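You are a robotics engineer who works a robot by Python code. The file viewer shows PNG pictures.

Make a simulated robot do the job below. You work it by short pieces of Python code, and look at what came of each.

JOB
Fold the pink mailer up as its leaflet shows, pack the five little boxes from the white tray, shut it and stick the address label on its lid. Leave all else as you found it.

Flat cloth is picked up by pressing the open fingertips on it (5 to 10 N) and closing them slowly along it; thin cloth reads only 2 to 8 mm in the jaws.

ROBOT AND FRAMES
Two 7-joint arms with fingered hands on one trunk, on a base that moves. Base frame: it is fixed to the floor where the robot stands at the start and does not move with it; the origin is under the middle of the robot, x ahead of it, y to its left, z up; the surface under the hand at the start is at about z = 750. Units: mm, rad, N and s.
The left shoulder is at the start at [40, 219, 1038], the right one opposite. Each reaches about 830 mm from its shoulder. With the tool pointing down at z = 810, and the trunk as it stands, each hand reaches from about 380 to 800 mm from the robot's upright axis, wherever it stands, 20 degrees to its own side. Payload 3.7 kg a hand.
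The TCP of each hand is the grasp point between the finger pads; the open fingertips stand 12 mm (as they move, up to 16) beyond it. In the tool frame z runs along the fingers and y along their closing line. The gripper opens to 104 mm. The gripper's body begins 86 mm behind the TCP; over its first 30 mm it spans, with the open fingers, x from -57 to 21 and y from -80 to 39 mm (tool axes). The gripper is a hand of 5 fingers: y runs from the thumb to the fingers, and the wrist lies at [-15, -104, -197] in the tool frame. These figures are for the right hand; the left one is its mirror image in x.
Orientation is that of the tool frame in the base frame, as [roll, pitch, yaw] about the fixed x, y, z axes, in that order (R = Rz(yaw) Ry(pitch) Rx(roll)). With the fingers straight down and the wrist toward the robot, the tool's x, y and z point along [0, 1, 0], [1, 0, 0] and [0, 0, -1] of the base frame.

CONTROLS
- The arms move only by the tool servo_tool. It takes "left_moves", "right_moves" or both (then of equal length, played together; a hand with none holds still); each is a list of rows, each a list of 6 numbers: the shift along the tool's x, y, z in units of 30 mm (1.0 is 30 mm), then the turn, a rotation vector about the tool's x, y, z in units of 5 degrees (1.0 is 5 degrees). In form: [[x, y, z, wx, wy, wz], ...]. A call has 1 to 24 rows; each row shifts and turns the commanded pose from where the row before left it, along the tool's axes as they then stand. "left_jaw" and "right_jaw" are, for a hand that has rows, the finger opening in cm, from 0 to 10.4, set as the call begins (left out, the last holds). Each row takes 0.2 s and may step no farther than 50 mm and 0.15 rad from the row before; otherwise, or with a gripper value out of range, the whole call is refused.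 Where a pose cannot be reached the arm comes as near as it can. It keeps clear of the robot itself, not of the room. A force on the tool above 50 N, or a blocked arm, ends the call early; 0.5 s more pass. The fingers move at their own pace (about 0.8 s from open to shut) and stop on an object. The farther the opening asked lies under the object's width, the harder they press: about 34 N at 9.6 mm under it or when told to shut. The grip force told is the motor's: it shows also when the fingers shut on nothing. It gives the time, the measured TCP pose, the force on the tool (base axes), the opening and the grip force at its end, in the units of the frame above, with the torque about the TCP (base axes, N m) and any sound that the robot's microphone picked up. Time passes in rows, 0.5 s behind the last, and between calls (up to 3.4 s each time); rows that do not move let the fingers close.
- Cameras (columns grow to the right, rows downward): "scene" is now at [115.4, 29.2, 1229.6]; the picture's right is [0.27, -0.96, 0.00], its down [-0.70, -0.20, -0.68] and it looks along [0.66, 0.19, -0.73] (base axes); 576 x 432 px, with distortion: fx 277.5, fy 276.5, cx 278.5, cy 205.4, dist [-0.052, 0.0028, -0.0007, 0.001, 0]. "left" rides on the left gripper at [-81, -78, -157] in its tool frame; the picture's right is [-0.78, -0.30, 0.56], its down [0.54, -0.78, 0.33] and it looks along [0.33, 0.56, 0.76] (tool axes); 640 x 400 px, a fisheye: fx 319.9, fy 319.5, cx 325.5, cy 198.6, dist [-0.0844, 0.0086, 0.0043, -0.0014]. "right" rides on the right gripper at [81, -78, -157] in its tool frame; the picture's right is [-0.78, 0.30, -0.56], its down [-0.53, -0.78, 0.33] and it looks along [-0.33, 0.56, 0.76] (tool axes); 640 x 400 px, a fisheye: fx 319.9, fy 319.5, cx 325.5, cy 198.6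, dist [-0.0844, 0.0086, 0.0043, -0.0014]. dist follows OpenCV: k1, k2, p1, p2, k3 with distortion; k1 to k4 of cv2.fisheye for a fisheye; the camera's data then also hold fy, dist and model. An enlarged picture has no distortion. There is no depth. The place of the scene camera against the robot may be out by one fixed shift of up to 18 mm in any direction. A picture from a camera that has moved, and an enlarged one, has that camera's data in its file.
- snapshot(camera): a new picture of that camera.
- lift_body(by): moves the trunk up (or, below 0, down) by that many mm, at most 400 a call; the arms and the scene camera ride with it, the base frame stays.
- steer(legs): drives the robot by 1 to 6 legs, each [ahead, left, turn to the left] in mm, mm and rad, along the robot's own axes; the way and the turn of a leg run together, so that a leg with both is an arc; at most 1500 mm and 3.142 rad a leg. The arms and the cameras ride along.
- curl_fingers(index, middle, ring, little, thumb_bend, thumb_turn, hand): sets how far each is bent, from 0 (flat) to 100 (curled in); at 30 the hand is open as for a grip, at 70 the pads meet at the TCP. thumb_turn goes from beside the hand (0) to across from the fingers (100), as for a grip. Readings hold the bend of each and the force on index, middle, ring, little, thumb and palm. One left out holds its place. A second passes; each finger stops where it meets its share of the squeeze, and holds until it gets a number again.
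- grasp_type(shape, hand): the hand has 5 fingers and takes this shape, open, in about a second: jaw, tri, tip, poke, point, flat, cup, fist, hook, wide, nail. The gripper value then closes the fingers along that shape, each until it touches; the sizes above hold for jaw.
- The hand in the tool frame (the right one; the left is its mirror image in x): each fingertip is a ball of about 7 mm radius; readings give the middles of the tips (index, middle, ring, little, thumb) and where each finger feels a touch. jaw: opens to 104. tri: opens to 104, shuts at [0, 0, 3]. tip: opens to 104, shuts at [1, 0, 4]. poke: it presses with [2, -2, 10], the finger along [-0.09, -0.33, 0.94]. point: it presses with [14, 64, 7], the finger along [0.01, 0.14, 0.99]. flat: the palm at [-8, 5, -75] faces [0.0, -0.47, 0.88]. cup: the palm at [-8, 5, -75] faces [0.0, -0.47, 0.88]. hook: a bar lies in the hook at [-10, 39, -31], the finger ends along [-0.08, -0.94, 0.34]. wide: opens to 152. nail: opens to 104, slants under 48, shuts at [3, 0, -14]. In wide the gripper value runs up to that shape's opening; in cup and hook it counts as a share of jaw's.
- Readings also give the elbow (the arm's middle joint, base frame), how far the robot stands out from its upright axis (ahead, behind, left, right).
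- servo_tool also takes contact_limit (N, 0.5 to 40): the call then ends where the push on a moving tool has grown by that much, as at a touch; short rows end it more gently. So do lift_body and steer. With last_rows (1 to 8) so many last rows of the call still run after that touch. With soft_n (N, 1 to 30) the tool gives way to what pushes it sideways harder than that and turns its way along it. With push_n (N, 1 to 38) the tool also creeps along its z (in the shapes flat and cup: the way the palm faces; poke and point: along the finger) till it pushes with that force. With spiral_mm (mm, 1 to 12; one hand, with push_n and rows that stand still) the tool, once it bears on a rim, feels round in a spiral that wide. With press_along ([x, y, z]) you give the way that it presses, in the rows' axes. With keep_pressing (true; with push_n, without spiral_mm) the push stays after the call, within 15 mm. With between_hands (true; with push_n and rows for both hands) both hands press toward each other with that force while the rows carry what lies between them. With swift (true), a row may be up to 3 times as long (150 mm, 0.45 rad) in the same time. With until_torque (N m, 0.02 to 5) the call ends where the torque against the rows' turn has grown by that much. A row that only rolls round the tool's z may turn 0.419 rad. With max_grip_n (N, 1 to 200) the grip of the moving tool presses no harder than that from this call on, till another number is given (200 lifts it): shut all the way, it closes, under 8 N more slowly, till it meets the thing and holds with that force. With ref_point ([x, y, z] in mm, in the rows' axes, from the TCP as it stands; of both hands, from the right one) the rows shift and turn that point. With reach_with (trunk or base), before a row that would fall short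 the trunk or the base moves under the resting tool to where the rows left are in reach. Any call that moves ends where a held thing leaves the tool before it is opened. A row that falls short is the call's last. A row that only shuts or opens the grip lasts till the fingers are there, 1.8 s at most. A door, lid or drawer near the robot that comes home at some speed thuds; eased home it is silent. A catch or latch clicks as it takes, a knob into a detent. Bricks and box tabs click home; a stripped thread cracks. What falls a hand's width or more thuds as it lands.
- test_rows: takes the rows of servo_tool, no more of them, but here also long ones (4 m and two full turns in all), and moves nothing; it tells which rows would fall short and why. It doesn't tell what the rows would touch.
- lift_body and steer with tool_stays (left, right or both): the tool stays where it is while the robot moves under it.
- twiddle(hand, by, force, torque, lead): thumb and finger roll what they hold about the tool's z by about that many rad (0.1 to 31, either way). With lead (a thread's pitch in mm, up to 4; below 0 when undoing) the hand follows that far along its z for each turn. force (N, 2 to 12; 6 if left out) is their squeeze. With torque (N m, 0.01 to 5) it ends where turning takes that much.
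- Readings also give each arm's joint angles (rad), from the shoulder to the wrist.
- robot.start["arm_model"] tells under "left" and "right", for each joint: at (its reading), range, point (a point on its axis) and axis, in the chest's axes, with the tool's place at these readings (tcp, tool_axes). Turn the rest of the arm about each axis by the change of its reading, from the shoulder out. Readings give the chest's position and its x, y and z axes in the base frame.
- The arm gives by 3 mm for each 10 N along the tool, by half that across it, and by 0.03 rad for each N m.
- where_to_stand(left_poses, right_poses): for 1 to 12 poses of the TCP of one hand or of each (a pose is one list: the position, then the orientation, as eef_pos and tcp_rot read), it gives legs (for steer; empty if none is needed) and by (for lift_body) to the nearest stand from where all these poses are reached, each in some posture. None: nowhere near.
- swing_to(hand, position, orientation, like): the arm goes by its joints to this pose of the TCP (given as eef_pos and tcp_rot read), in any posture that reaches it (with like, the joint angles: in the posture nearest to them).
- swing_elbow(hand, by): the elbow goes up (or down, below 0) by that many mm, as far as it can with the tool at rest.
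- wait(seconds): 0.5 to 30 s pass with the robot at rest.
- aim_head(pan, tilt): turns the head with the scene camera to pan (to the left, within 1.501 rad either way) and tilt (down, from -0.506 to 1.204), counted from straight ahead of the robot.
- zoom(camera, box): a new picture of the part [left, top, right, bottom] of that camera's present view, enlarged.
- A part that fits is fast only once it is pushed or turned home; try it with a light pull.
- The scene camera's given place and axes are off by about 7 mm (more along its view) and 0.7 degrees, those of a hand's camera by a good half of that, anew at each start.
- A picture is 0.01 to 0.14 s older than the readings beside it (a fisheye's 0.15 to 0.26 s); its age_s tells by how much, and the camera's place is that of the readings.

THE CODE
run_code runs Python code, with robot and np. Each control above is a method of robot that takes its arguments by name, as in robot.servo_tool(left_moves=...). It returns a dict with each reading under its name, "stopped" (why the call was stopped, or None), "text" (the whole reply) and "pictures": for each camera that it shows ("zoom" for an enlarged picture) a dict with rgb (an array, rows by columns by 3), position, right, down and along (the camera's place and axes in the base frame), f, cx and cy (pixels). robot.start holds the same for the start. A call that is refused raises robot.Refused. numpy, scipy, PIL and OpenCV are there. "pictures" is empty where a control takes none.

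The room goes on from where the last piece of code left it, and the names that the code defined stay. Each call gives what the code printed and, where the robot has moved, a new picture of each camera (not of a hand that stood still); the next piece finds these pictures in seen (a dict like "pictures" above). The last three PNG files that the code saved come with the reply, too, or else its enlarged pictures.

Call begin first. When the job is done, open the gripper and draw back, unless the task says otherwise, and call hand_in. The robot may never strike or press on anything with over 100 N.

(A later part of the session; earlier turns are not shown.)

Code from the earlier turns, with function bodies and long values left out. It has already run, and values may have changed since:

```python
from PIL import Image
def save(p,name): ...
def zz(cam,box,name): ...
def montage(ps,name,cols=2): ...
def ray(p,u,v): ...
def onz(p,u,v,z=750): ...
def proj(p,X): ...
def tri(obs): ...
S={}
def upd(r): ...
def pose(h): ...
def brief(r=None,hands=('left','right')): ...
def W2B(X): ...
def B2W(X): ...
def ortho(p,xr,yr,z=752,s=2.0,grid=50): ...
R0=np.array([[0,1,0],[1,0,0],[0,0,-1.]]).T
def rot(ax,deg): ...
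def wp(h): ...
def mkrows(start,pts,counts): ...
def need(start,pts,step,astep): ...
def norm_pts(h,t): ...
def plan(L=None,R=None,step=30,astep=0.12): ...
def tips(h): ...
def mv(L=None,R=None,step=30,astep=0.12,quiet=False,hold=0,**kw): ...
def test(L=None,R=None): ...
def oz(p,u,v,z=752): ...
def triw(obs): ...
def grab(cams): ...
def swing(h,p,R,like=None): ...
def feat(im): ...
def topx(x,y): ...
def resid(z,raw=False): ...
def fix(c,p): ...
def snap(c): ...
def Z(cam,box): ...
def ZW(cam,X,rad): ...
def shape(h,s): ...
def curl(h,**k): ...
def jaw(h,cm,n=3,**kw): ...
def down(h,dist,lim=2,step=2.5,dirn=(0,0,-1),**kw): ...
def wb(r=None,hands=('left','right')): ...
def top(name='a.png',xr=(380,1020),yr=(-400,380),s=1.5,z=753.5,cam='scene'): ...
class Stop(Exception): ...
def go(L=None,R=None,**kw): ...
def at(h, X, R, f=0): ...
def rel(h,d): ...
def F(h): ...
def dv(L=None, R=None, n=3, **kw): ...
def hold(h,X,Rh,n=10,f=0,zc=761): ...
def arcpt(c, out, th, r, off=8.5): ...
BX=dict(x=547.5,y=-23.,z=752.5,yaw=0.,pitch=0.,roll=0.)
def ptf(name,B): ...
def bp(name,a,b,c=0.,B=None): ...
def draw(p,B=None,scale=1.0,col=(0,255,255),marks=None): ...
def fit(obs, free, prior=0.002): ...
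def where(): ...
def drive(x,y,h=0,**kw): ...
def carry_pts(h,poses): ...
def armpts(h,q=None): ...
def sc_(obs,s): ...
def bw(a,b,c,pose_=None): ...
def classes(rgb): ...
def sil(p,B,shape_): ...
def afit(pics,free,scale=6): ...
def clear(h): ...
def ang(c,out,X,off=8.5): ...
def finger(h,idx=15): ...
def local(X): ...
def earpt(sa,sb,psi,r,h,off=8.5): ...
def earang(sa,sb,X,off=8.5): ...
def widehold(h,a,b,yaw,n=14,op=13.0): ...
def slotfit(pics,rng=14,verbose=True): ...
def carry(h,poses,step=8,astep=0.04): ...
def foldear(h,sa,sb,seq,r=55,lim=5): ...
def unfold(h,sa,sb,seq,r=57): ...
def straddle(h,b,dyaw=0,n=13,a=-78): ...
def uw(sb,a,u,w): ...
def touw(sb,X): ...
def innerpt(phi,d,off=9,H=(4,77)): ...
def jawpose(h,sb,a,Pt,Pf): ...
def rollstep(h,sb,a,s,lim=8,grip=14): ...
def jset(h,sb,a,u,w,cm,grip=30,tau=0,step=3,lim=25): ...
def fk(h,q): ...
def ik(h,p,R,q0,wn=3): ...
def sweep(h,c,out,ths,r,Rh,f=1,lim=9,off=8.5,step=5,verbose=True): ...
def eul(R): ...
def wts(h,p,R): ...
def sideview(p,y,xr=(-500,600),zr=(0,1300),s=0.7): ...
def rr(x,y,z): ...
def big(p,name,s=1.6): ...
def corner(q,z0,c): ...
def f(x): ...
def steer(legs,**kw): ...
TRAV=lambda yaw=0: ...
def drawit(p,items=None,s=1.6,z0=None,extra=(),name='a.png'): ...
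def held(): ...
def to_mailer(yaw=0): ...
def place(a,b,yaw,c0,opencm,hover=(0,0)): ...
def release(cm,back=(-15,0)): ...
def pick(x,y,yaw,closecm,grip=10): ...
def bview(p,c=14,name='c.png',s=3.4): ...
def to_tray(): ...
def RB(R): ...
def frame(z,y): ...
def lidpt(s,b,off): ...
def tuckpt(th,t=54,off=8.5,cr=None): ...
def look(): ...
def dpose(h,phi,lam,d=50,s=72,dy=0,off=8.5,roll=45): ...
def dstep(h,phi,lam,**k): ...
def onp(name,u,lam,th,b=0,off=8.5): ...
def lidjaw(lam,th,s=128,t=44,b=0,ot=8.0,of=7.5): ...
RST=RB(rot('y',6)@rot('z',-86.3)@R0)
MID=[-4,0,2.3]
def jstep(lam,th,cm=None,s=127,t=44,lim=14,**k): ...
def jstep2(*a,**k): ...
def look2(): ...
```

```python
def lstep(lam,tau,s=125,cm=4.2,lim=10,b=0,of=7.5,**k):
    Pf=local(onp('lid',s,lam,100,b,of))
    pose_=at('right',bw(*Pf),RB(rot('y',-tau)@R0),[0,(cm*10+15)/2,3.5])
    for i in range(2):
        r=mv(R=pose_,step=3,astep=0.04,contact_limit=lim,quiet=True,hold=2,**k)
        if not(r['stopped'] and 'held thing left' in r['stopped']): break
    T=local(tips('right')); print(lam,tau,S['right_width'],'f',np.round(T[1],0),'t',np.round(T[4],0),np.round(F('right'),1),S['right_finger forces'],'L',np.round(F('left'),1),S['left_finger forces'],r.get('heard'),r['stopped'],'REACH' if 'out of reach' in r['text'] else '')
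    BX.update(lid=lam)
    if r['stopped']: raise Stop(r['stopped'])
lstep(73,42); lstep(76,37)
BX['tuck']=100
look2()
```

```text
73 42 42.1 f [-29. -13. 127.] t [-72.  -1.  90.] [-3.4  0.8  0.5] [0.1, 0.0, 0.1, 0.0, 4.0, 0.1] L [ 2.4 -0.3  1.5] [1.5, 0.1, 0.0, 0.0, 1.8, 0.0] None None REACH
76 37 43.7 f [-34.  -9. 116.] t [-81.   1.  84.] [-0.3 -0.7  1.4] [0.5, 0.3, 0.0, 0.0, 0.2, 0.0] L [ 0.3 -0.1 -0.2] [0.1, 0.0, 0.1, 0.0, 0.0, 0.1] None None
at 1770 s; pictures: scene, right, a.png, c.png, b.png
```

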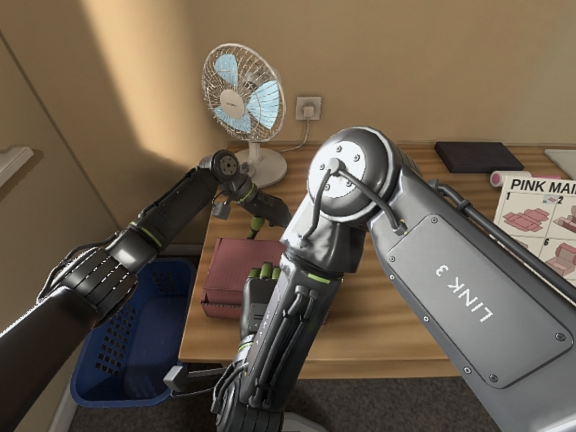

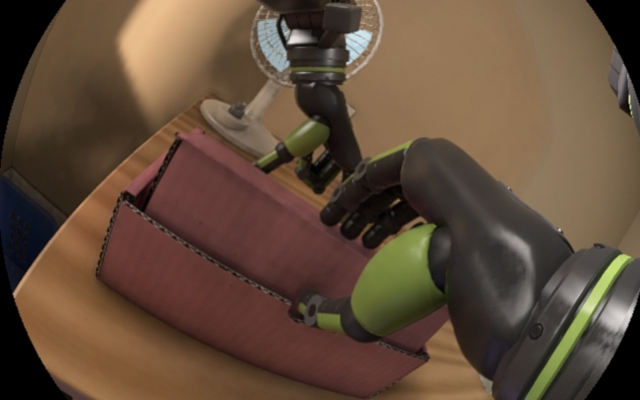

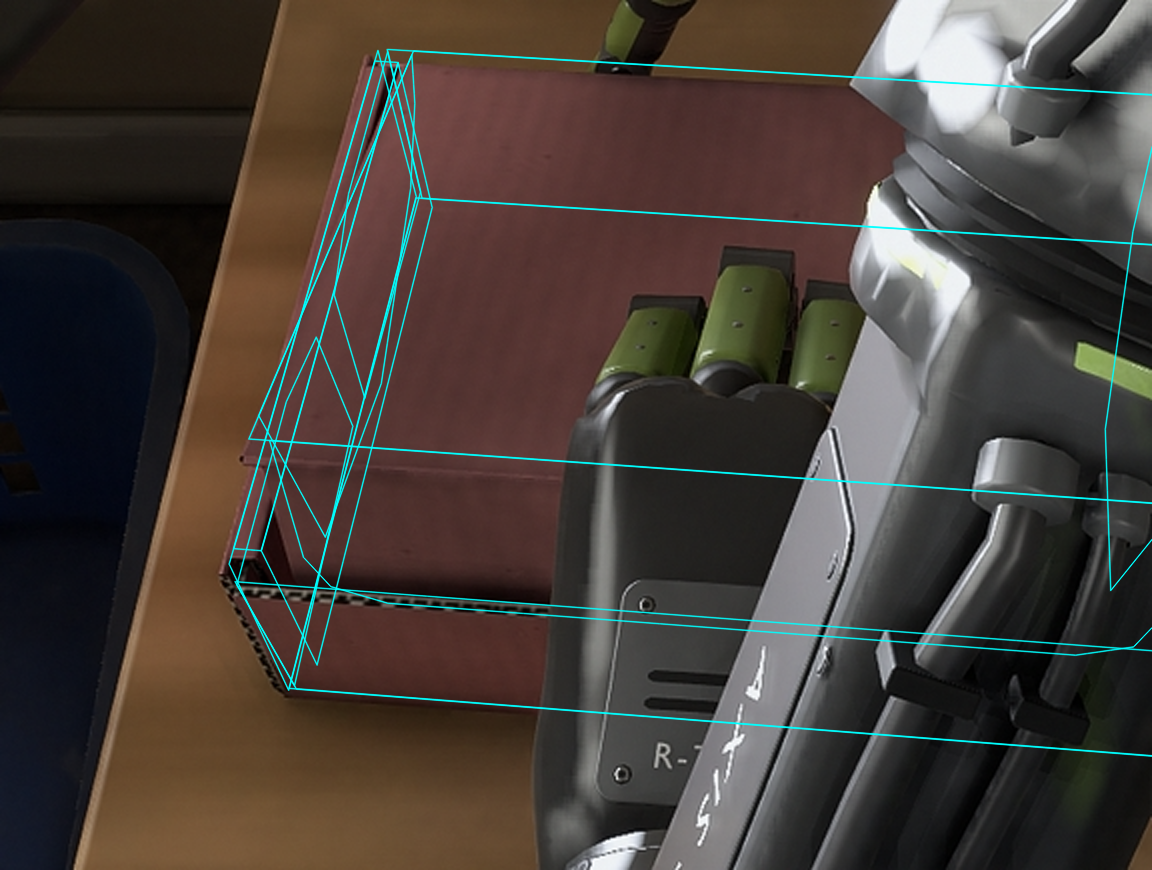

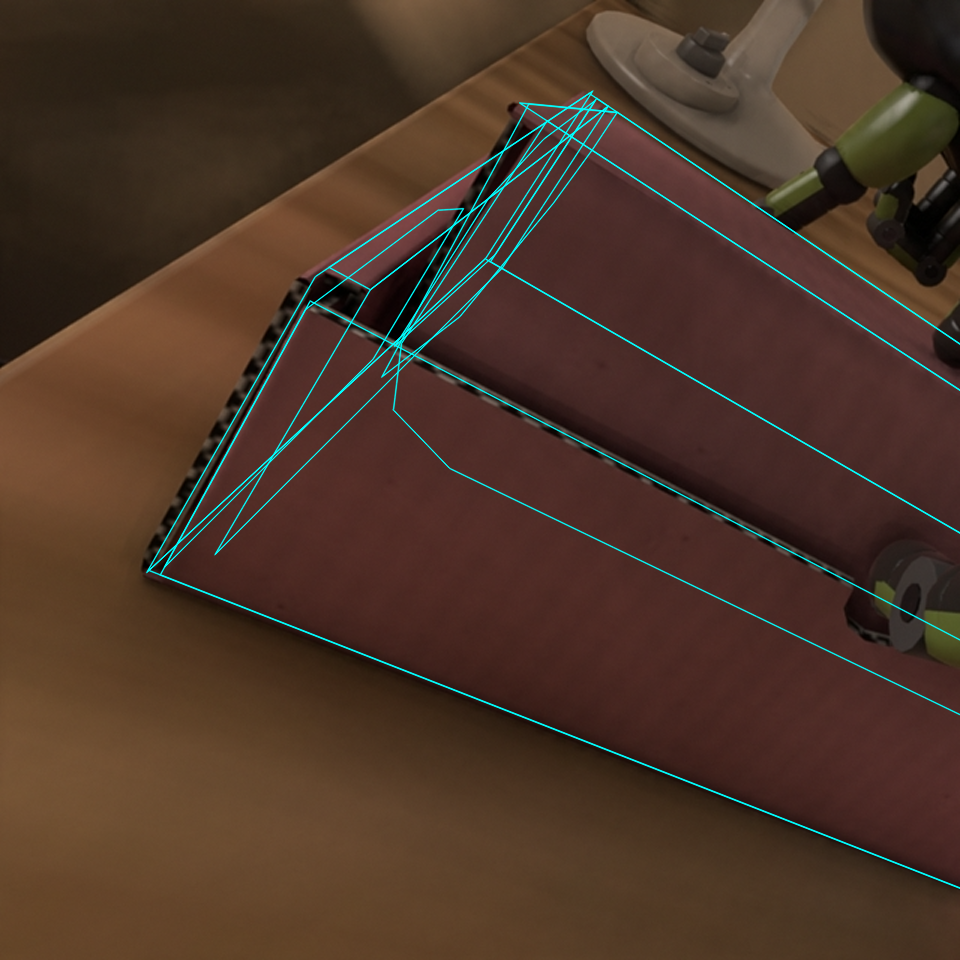

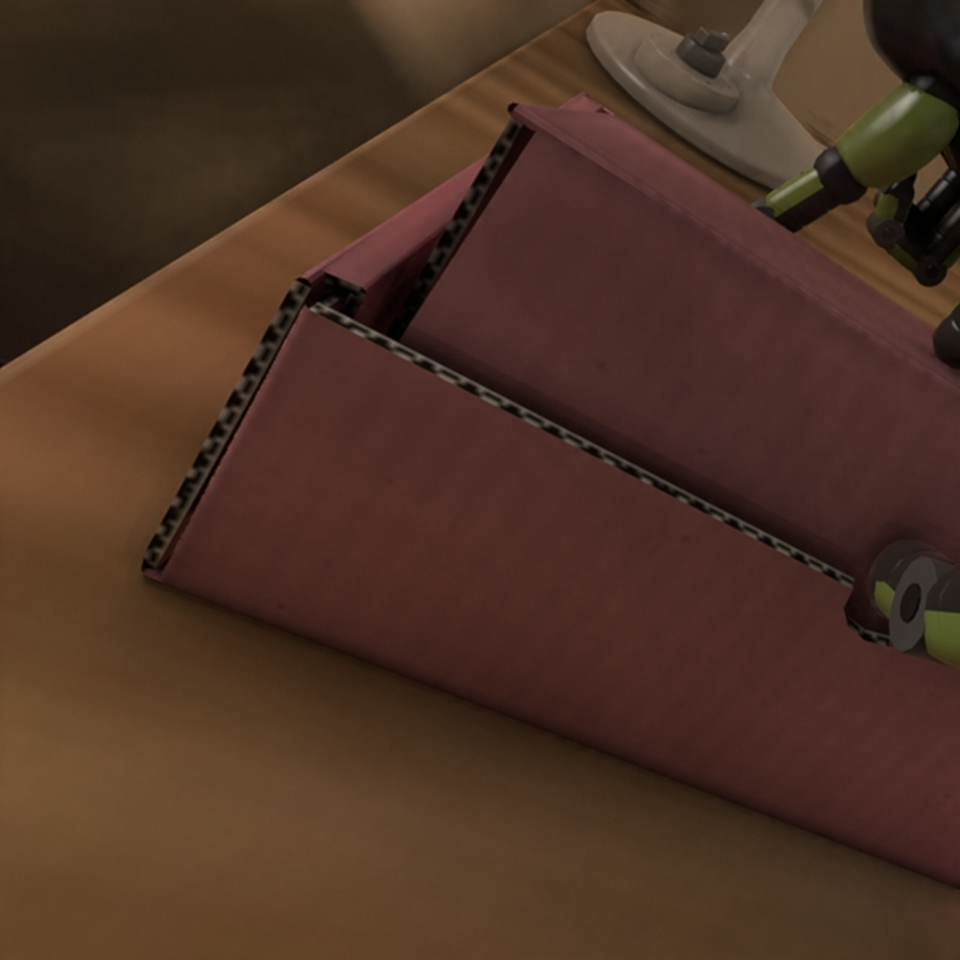

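```python
lstep(77,22); lstep(80,12); lstep(83,8); lstep(86,6)
BX['tuck']=94
look2()
```

```text
77 22 43.2 f [-36. -13. 112.] t [-91.  -1.  93.] [ 0.   0.  -0.9] [0.0, 0.0, 0.1, 0.0, 0.0, 0.0] L [-0.3 -0.9 -0.7] [0.0, 0.0, 0.0, 0.0, 0.0, 0.1] None None 
80 12 43.7 f [-39. -11. 108.] t [-97.   0.  98.] [ 0.8 -1.4  1.5] [0.0, 1.8, 0.0, 0.0, 0.0, 0.0] L [-0.5 -0.   0.6] [0.1, 0.0, 0.0, 0.0, 0.0, 0.0] None None 
83 8 42.9 f [-41. -11. 101.] t [-97.  -0.  96.] [ 0.8 -0.2  1.3] [0.0, 1.8, 0.0, 0.0, 0.0, 0.0] L [-0.2 -0.2 -0.2] [0.0, 0.0, 0.1, 0.0, 0.0, 0.0] None None 
86 6 42.9 f [-42. -12.  94.] t [-100.    0.   90.] [ 0.1 -1.   0.4] [0.0, 1.1, 0.0, 0.0, 0.1, 0.0] L [-0.6 -0.2 -0.3] [0.0, 0.1, 0.1, 0.0, 0.0, 0.0] None None
at 1780 s; pictures: scene, right, a.png, c.png, b.png
```

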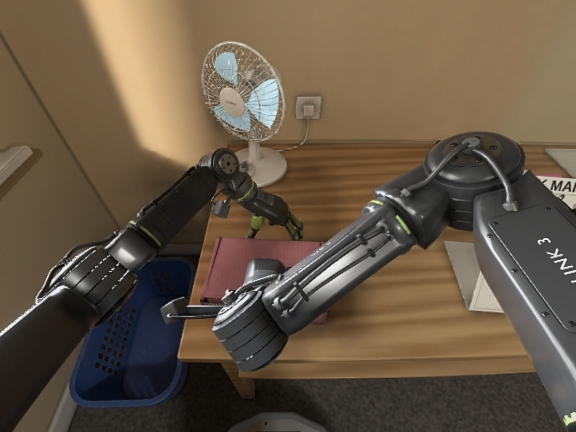

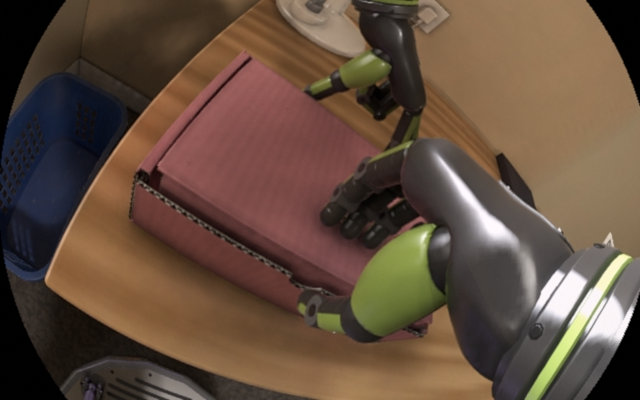

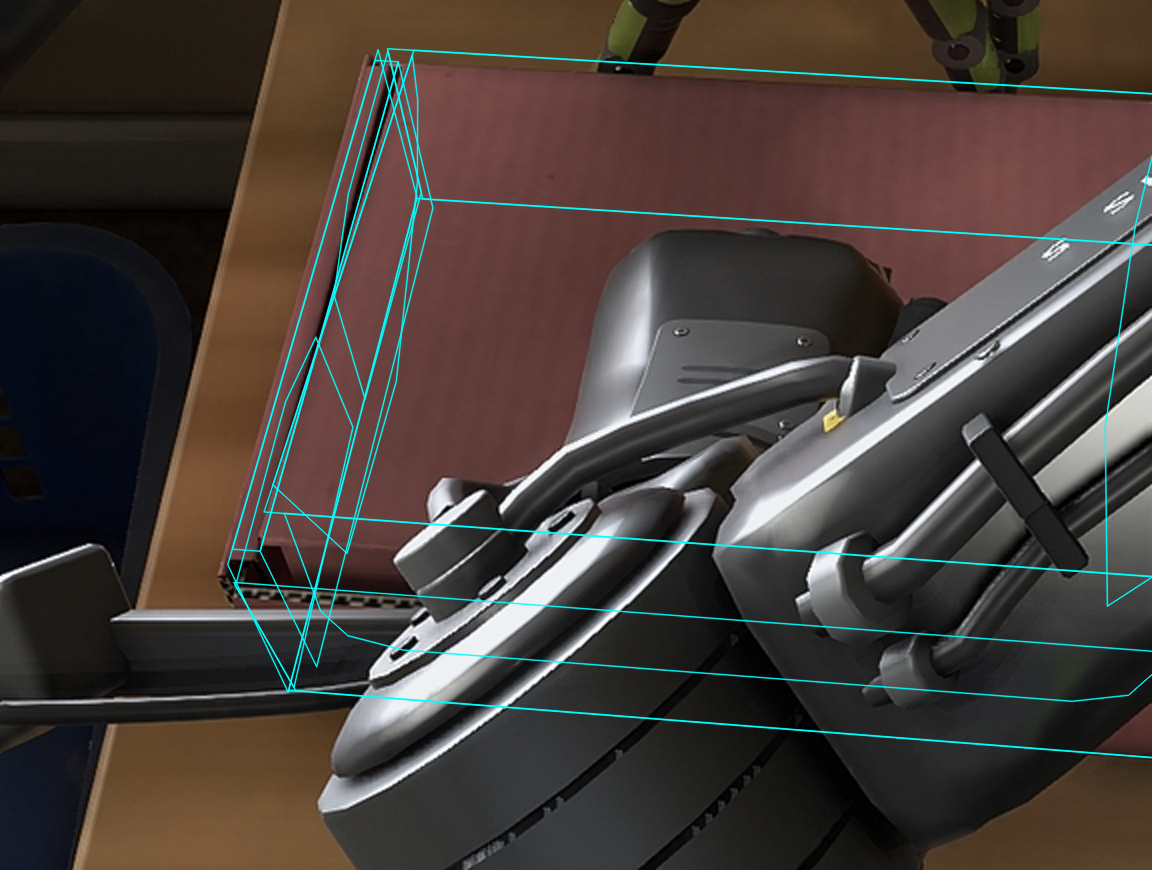

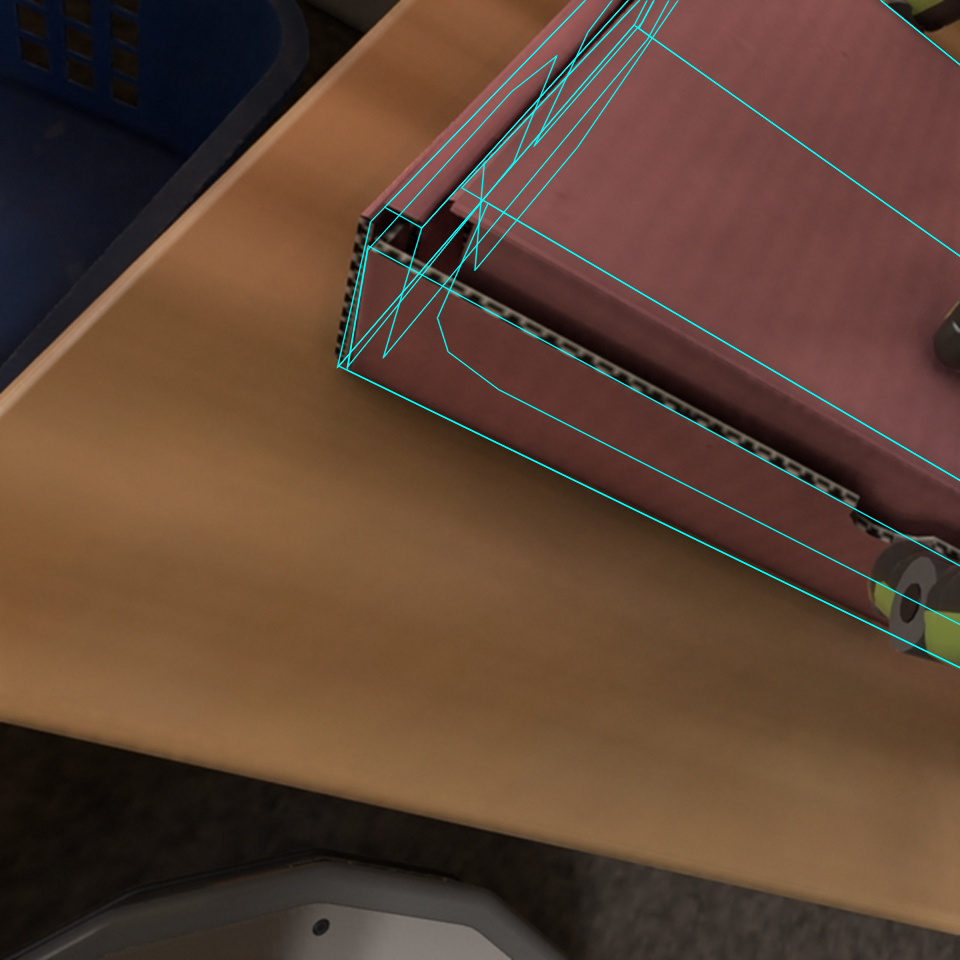

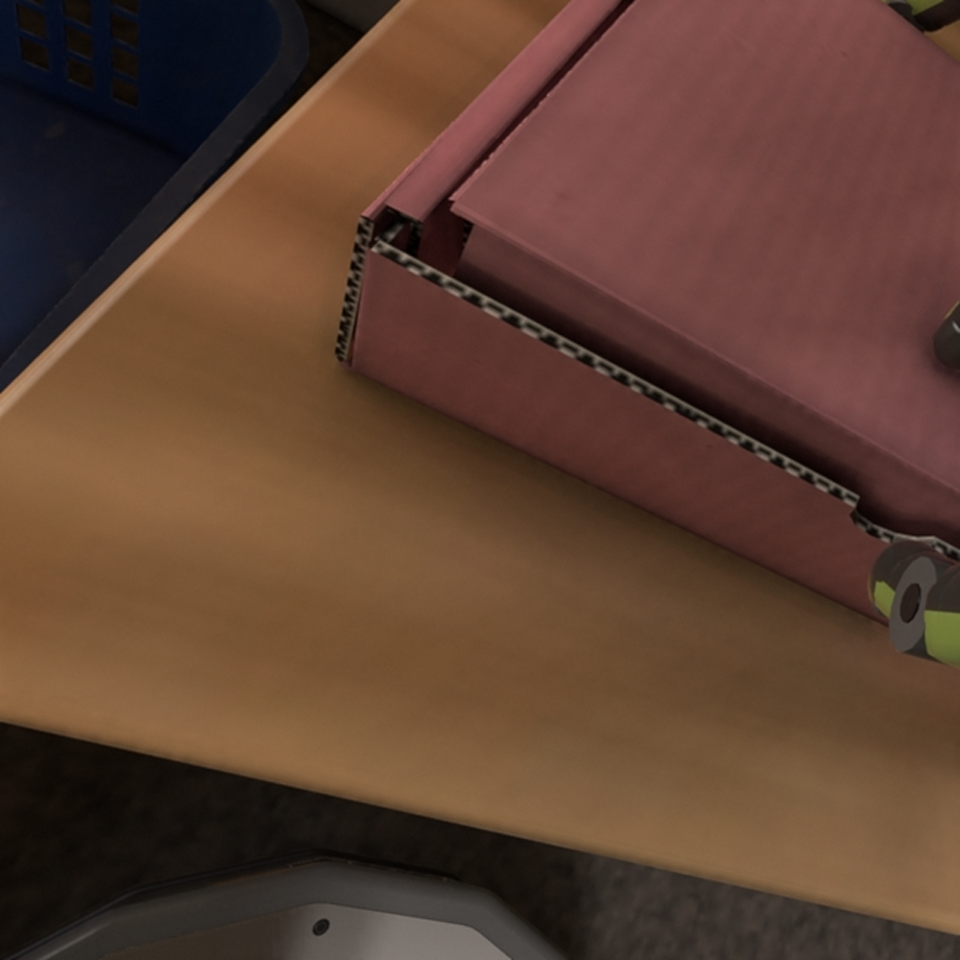

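```python
S['heard']=None
for lam in (88,90,91.5,93,94.5):
    lstep(lam,4,s=130,lim=6)
    if sum(S['right_finger forces'])>6: break
BX['tuck']=90
look2()
```

```text
88 4 43.9 f [-45. -11.  91.] t [-104.   -0.   89.] [0.7 0.5 1.8] [0.1, 1.0, 0.0, 0.0, 0.1, 0.0] L [-0.4  0.4  0.6] [0.0, 0.0, 0.0, 0.1, 0.1, 0.0] None None 
90 4 43.0 f [-50. -11.  85.] t [-106.    0.   83.] [ 0.4 -0.3 -0.2] [0.1, 0.1, 0.1, 0.1, 0.0, 0.1] L [-0.3 -0.2 -0.7] [0.0, 0.1, 0.1, 0.1, 0.0, 0.0] None None 
91.5 4 43.5 f [-47. -11.  83.] t [-104.    1.   82.] [-0.4  0.1  1.5] [0.1, 1.0, 0.0, 0.0, 0.0, 0.1] L [0.1 0.1 0.5] [0.0, 0.1, 0.0, 0.1, 0.0, 0.1] None None 
93 4 43.7 f [-48. -12.  79.] t [-106.   -1.   78.] [1.1 1.1 4.6] [0.0, 2.9, 0.1, 0.0, 0.1, 0.1] L [ 0.8 -0.3 -0.8] [0.0, 0.0, 0.0, 0.0, 0.1, 0.1] None None 
STOP: stopped in row 3 (right hand): the force on the tool changed by as much as was asked; the commanded pose now l
R [508.8  90.6 835.1] z [ 0.08 -0.   -1.  ] y [ 0.99 -0.09  0.08] F [ 0.3 -0.5  1.8] w 41.6 ff [2.1, 0.1, 0.1, 0.1, 0.0, 0.0]
94.5 4 41.6 f [-49. -12.  80.] t [-107.    0.   78.] [ 0.3 -0.5  1.8] [2.1, 0.1, 0.1, 0.1, 0.0, 0.0] L [ 0.1 -0.  -0.2] [0.1, 0.0, 0.0, 0.0, 0.1, 0.0] None stopped in row 3 (right hand): the force on the tool changed by as much as was asked; the commanded pose now lies on the row's line, as far along as the tool got 
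Traceback (most recent call last):
  File "code180", line 3, in <module>
    lstep(lam,4,s=130,lim=6)
    ~~~~~^^^^^^^^^^^^^^^^^^^
  File "code178", line 9, in lstep
    if r['stopped']: raise Stop(r['stopped'])
                     ^^^^^^^^^^^^^^^^^^^^^^^^
Stop: stopped in row 3 (right hand): the force on the tool changed by as much as was asked; the commanded pose now lies on the row's line, as far along as the tool got
at 1787 s; pictures: scene, right
```

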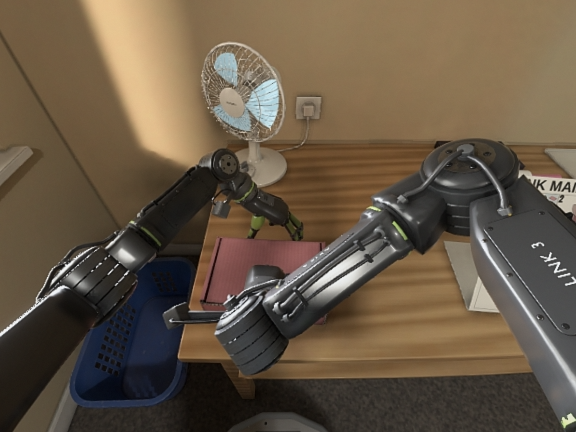

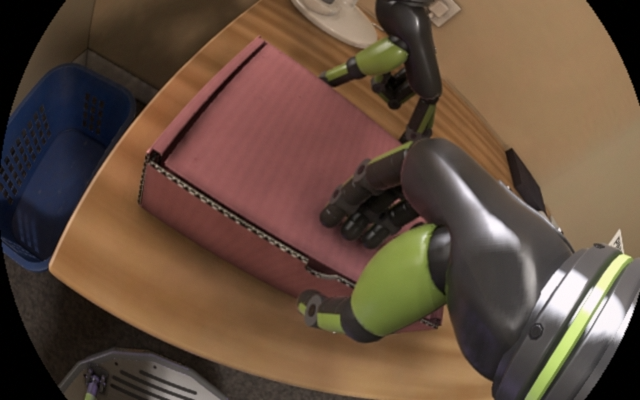

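```python
BX['tuck']=90; BX['lid']=92
dv(R=[0,0,12],n=4); dv(R=[0,0,30],n=3)
go(L=at('left',bw(100,-3,50),RST,MID),step=5,contact_limit=8)
go(L=at('left',bw(103,-3,120),RST,MID),step=12,contact_limit=8); print(clear('left'))
wb(); look2()
```

```text
R [509.2  90.8 845.8] z [ 0.08 -0.   -1.  ] y [ 0.99 -0.09  0.08] F [ 0.1 -0.1  0. ] w 43.2 ff [0.1, 0.0, 0.0, 0.1, 0.0, 0.0]
R [509.9  89.3 875.3] z [ 0.08 -0.   -1.  ] y [ 0.99 -0.09  0.08] F [-0.6 -0.4  0.4] w 43.2 ff [0.0, 0.1, 0.1, 0.0, 0.1, 0.0]
{'leaf': 423, 'fan': 80, 'sill': 458, 'elbow': [476.0, 316.0, 1022.0]}
L [690.4  71.9 875.8] z [-0.1   0.01 -0.99] y [-0.02 -1.   -0.  ] F [-0.1  0.1  0.1] w 96.8 ff [0.1, 0.0, 0.0, 0.1, 0.1, 0.0]
R [509.5  89.2 875.1] z [ 0.08 -0.   -1.  ] y [ 0.99 -0.09  0.08] F [ 0.1 -0.9  0.4] w 43.2 ff [0.1, 0.0, 0.0, 0.0, 0.0, 0.0]
at 1797 s; pictures: scene, right, left, a.png, c.png, b.png
```

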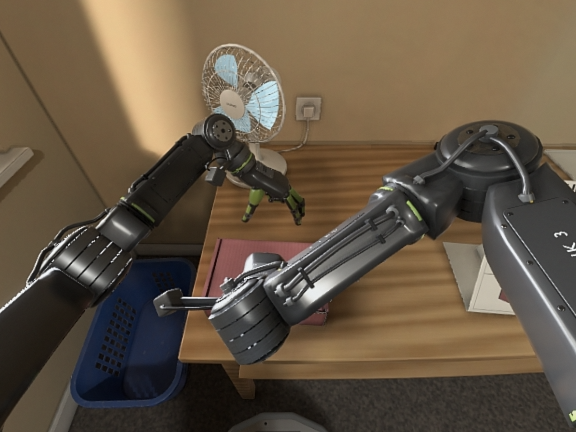

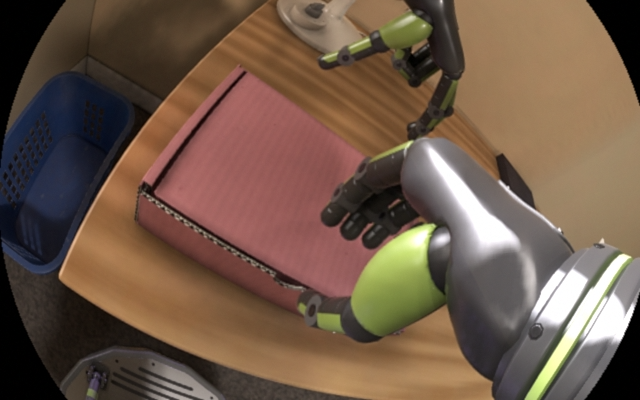

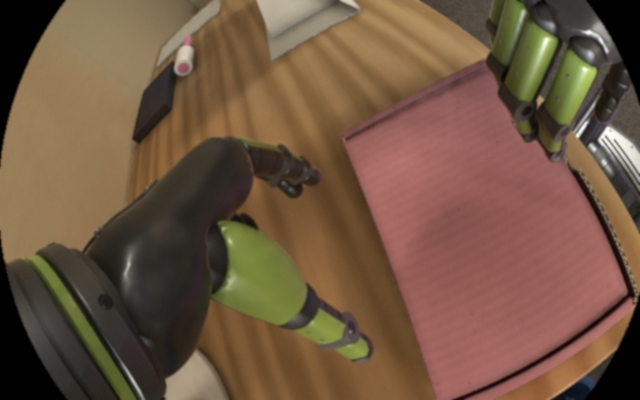

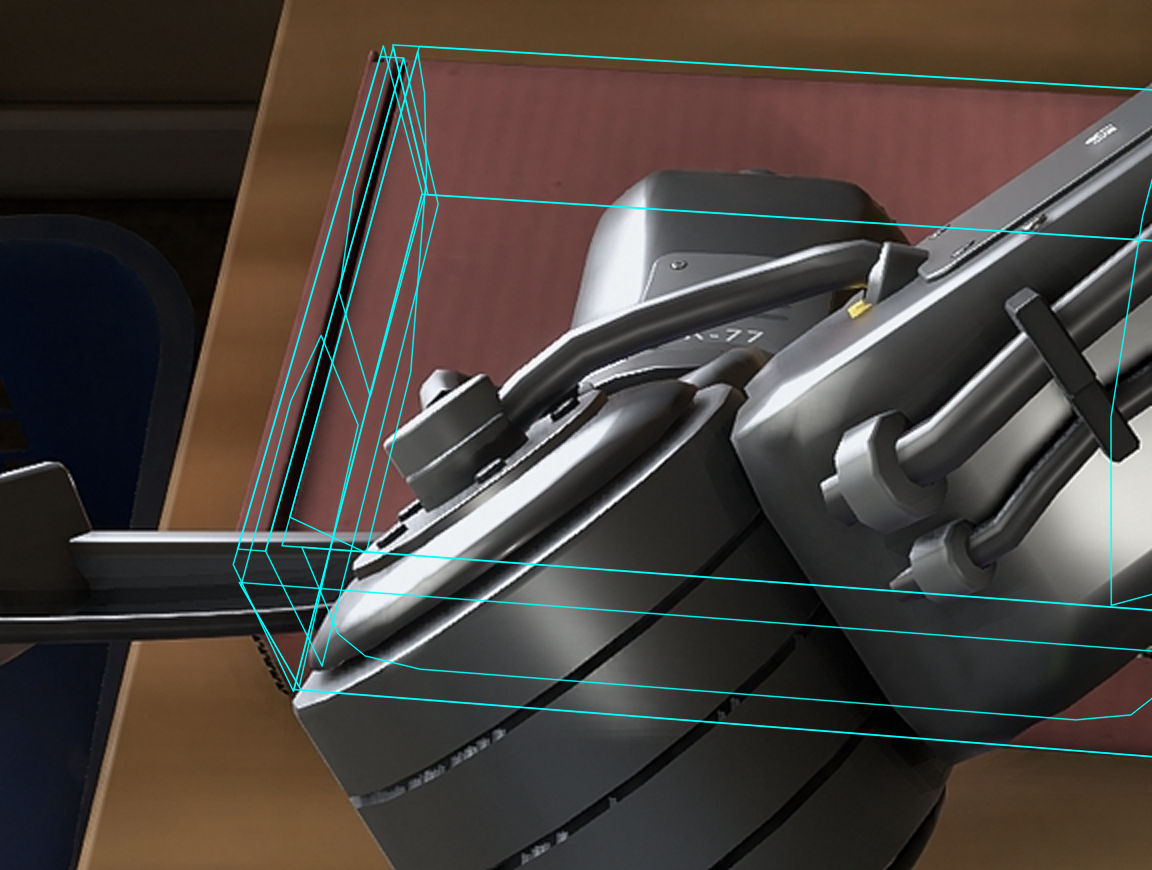

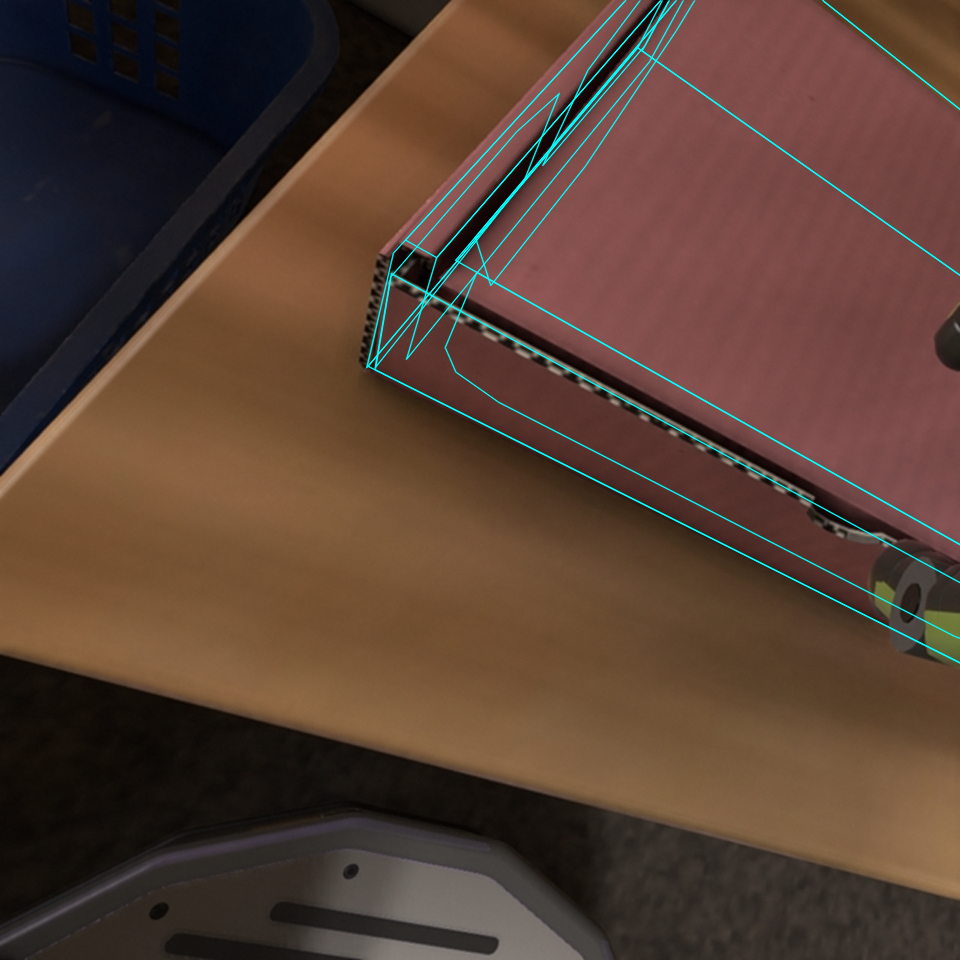

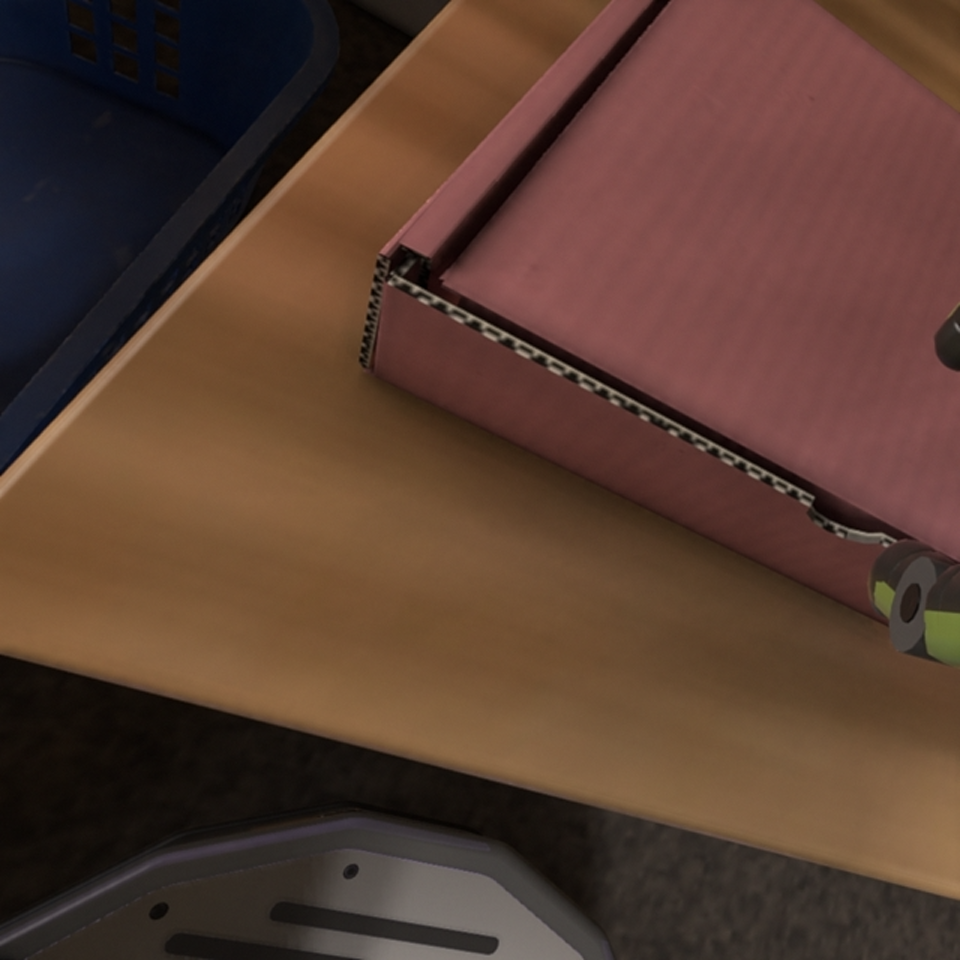

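```python
print(R0,RST)
go(R=(np.array([500,40,930.]),RB(R0)),step=20)
go(R=(np.array([540,-120,940.]),R0),step=25)
go(L=at('left',bw(90,90,180),RST,MID),step=20); print(clear('left'),clear('right'))
wb()
```

```text
[[ 0.  1.  0.]
 [ 1.  0.  0.]
 [ 0.  0. -1.]] [[ 0.994 -0.023 -0.104]
 [-0.022 -1.     0.009]
 [-0.104 -0.007 -0.995]]
{'leaf': 515, 'fan': 94, 'sill': 396, 'elbow': [468.0, 379.0, 1039.0]} {'leaf': 199, 'fan': 345, 'sill': 845, 'elbow': [367.0, -418.0, 1187.0]}
L [686.6 166.4 932.6] z [-0.11  0.01 -0.99] y [-0.03 -1.   -0.01] F [0.5 0.2 0.4] w 96.8 ff [0.1, 0.0, 0.0, 0.1, 0.0, 0.1]
R [ 538.2 -119.9  938.2] z [-0.  0. -1.] y [ 1.   -0.01 -0.  ] F [-0.3 -0.3 -0.7] w 43.2 ff [0.0, 0.0, 0.0, 0.0, 0.0, 0.0]
at 1804 s; pictures: scene, right, left
```

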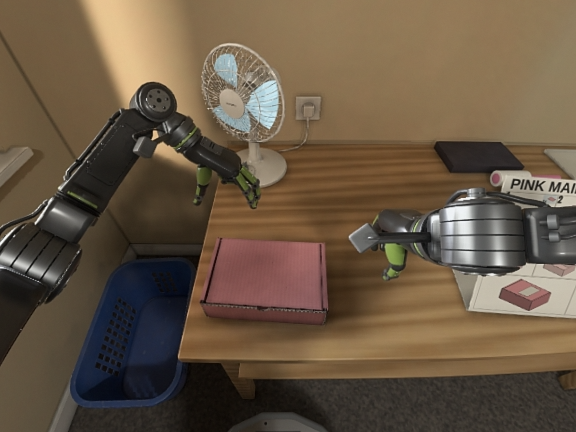

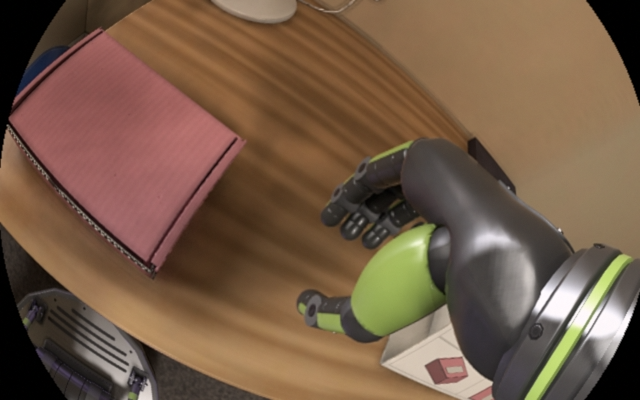

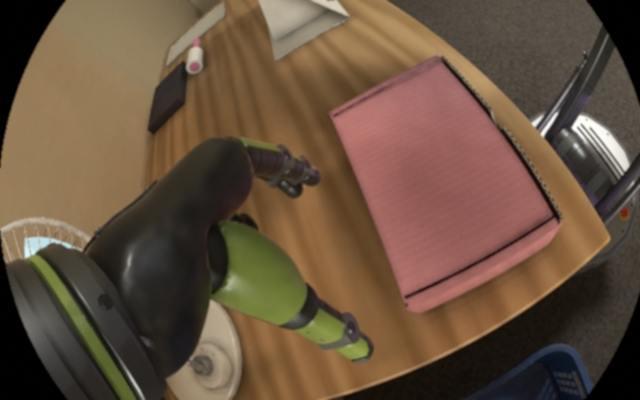

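```python
p=ZW('scene',bw(0,0,50),170); big(p,'a.png',1.8)
drive(-60,where()[1],0)
go(L=(rr(430,280,930),rot('z',-30)@R0),step=25,astep=0.12)
go(L=(rr(400,280,900),R0),step=25,astep=0.12)
go(R=TRAV(0),step=25)
print(S['stands out'],clear('left'),clear('right')); wb()
```

```text
robot [-61.121  66.703   0.002] [630.0, 349.0, 390.0, 551.0]
[512.0, 349.0, 576.0, 557.0] {'leaf': 693, 'fan': 499, 'sill': 212, 'elbow': [37.0, 562.0, 1014.0]} {'leaf': 235, 'fan': 489, 'sill': 879, 'elbow': [151.0, -424.0, 1179.0]}
L [340.5 348.  900.6] z [-0.  0. -1.] y [ 1.   -0.01 -0.  ] F [-0.4 -0.1 -0.2] w 96.8 ff [0.0, 0.0, 0.1, 0.0, 0.0, 0.0]
R [ 391.8 -153.6  930.8] z [-0. -0. -1.] y [ 1. -0. -0.] F [-0.2  0.1 -0.7] w 43.2 ff [0.1, 0.1, 0.1, 0.1, 0.0, 0.1]
at 1815 s; pictures: scene, right, left, a.png
```

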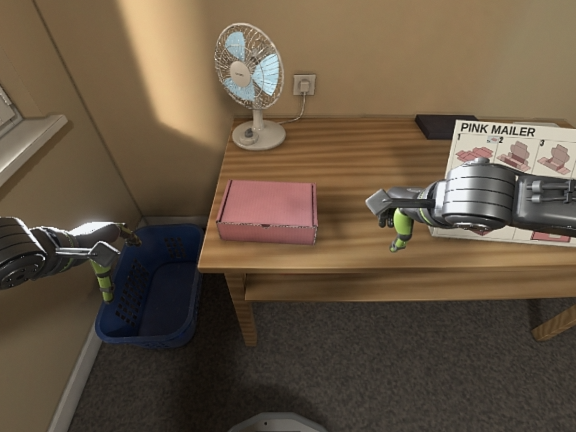

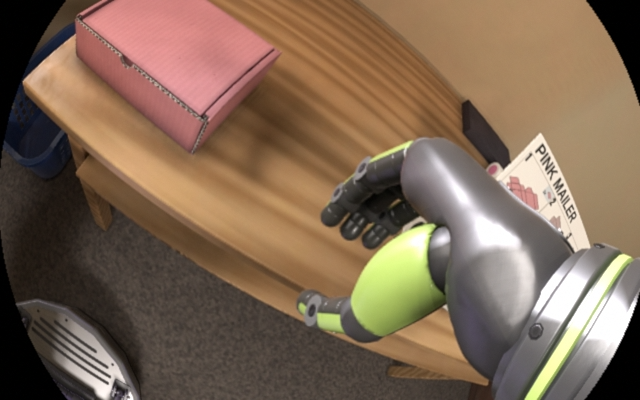

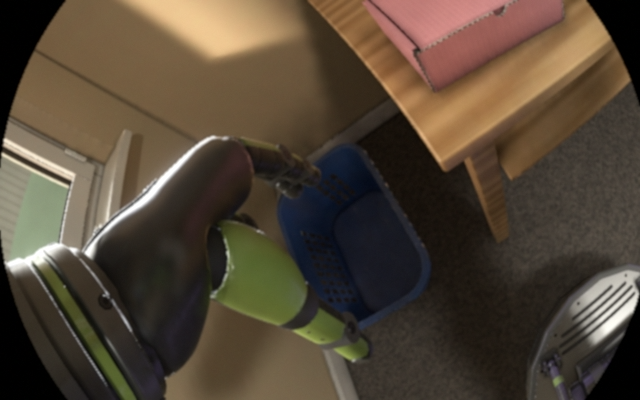

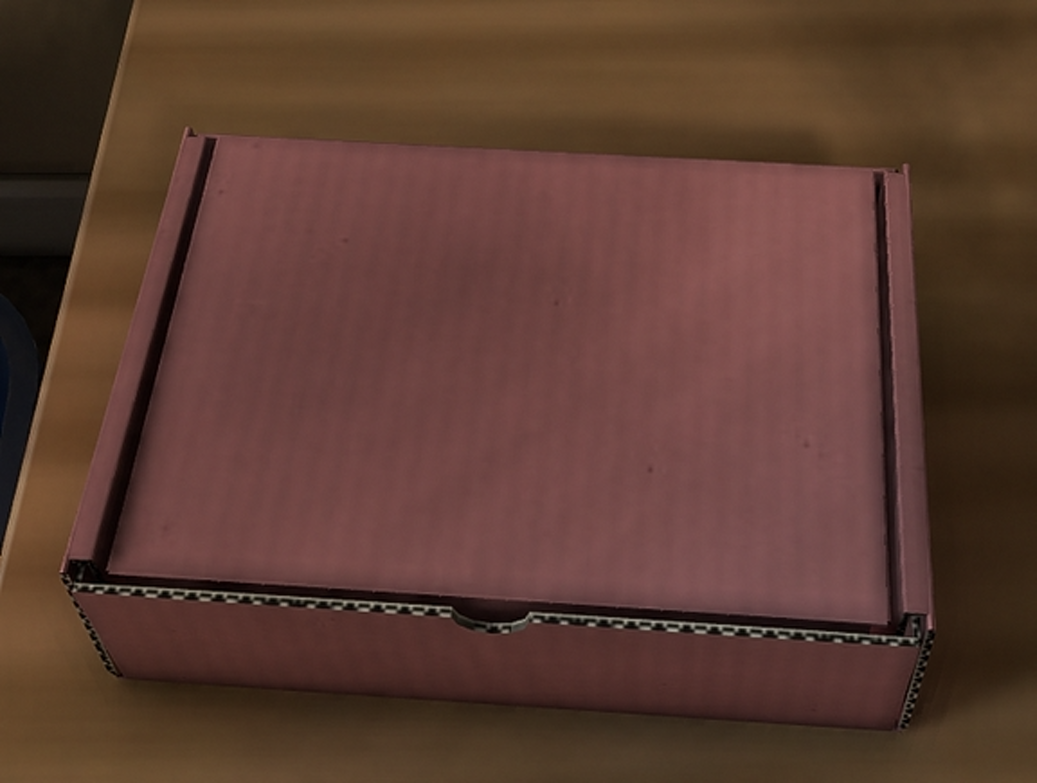

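```python
drive(-60,-620,0)
p=snap('scene'); big(p,'a.png',2)
p=ZW('scene',[550,-660,850],130); big(p,'b.png',2)
p=ZW('scene',[580,-1000,800],130); big(p,'c.png',2)
```

```text
robot [ -63.149 -632.579   -0.012] [512.0, 349.0, 574.0, 559.0]
at 1822 s; pictures: scene, right, left, a.png, b.png, c.png
```

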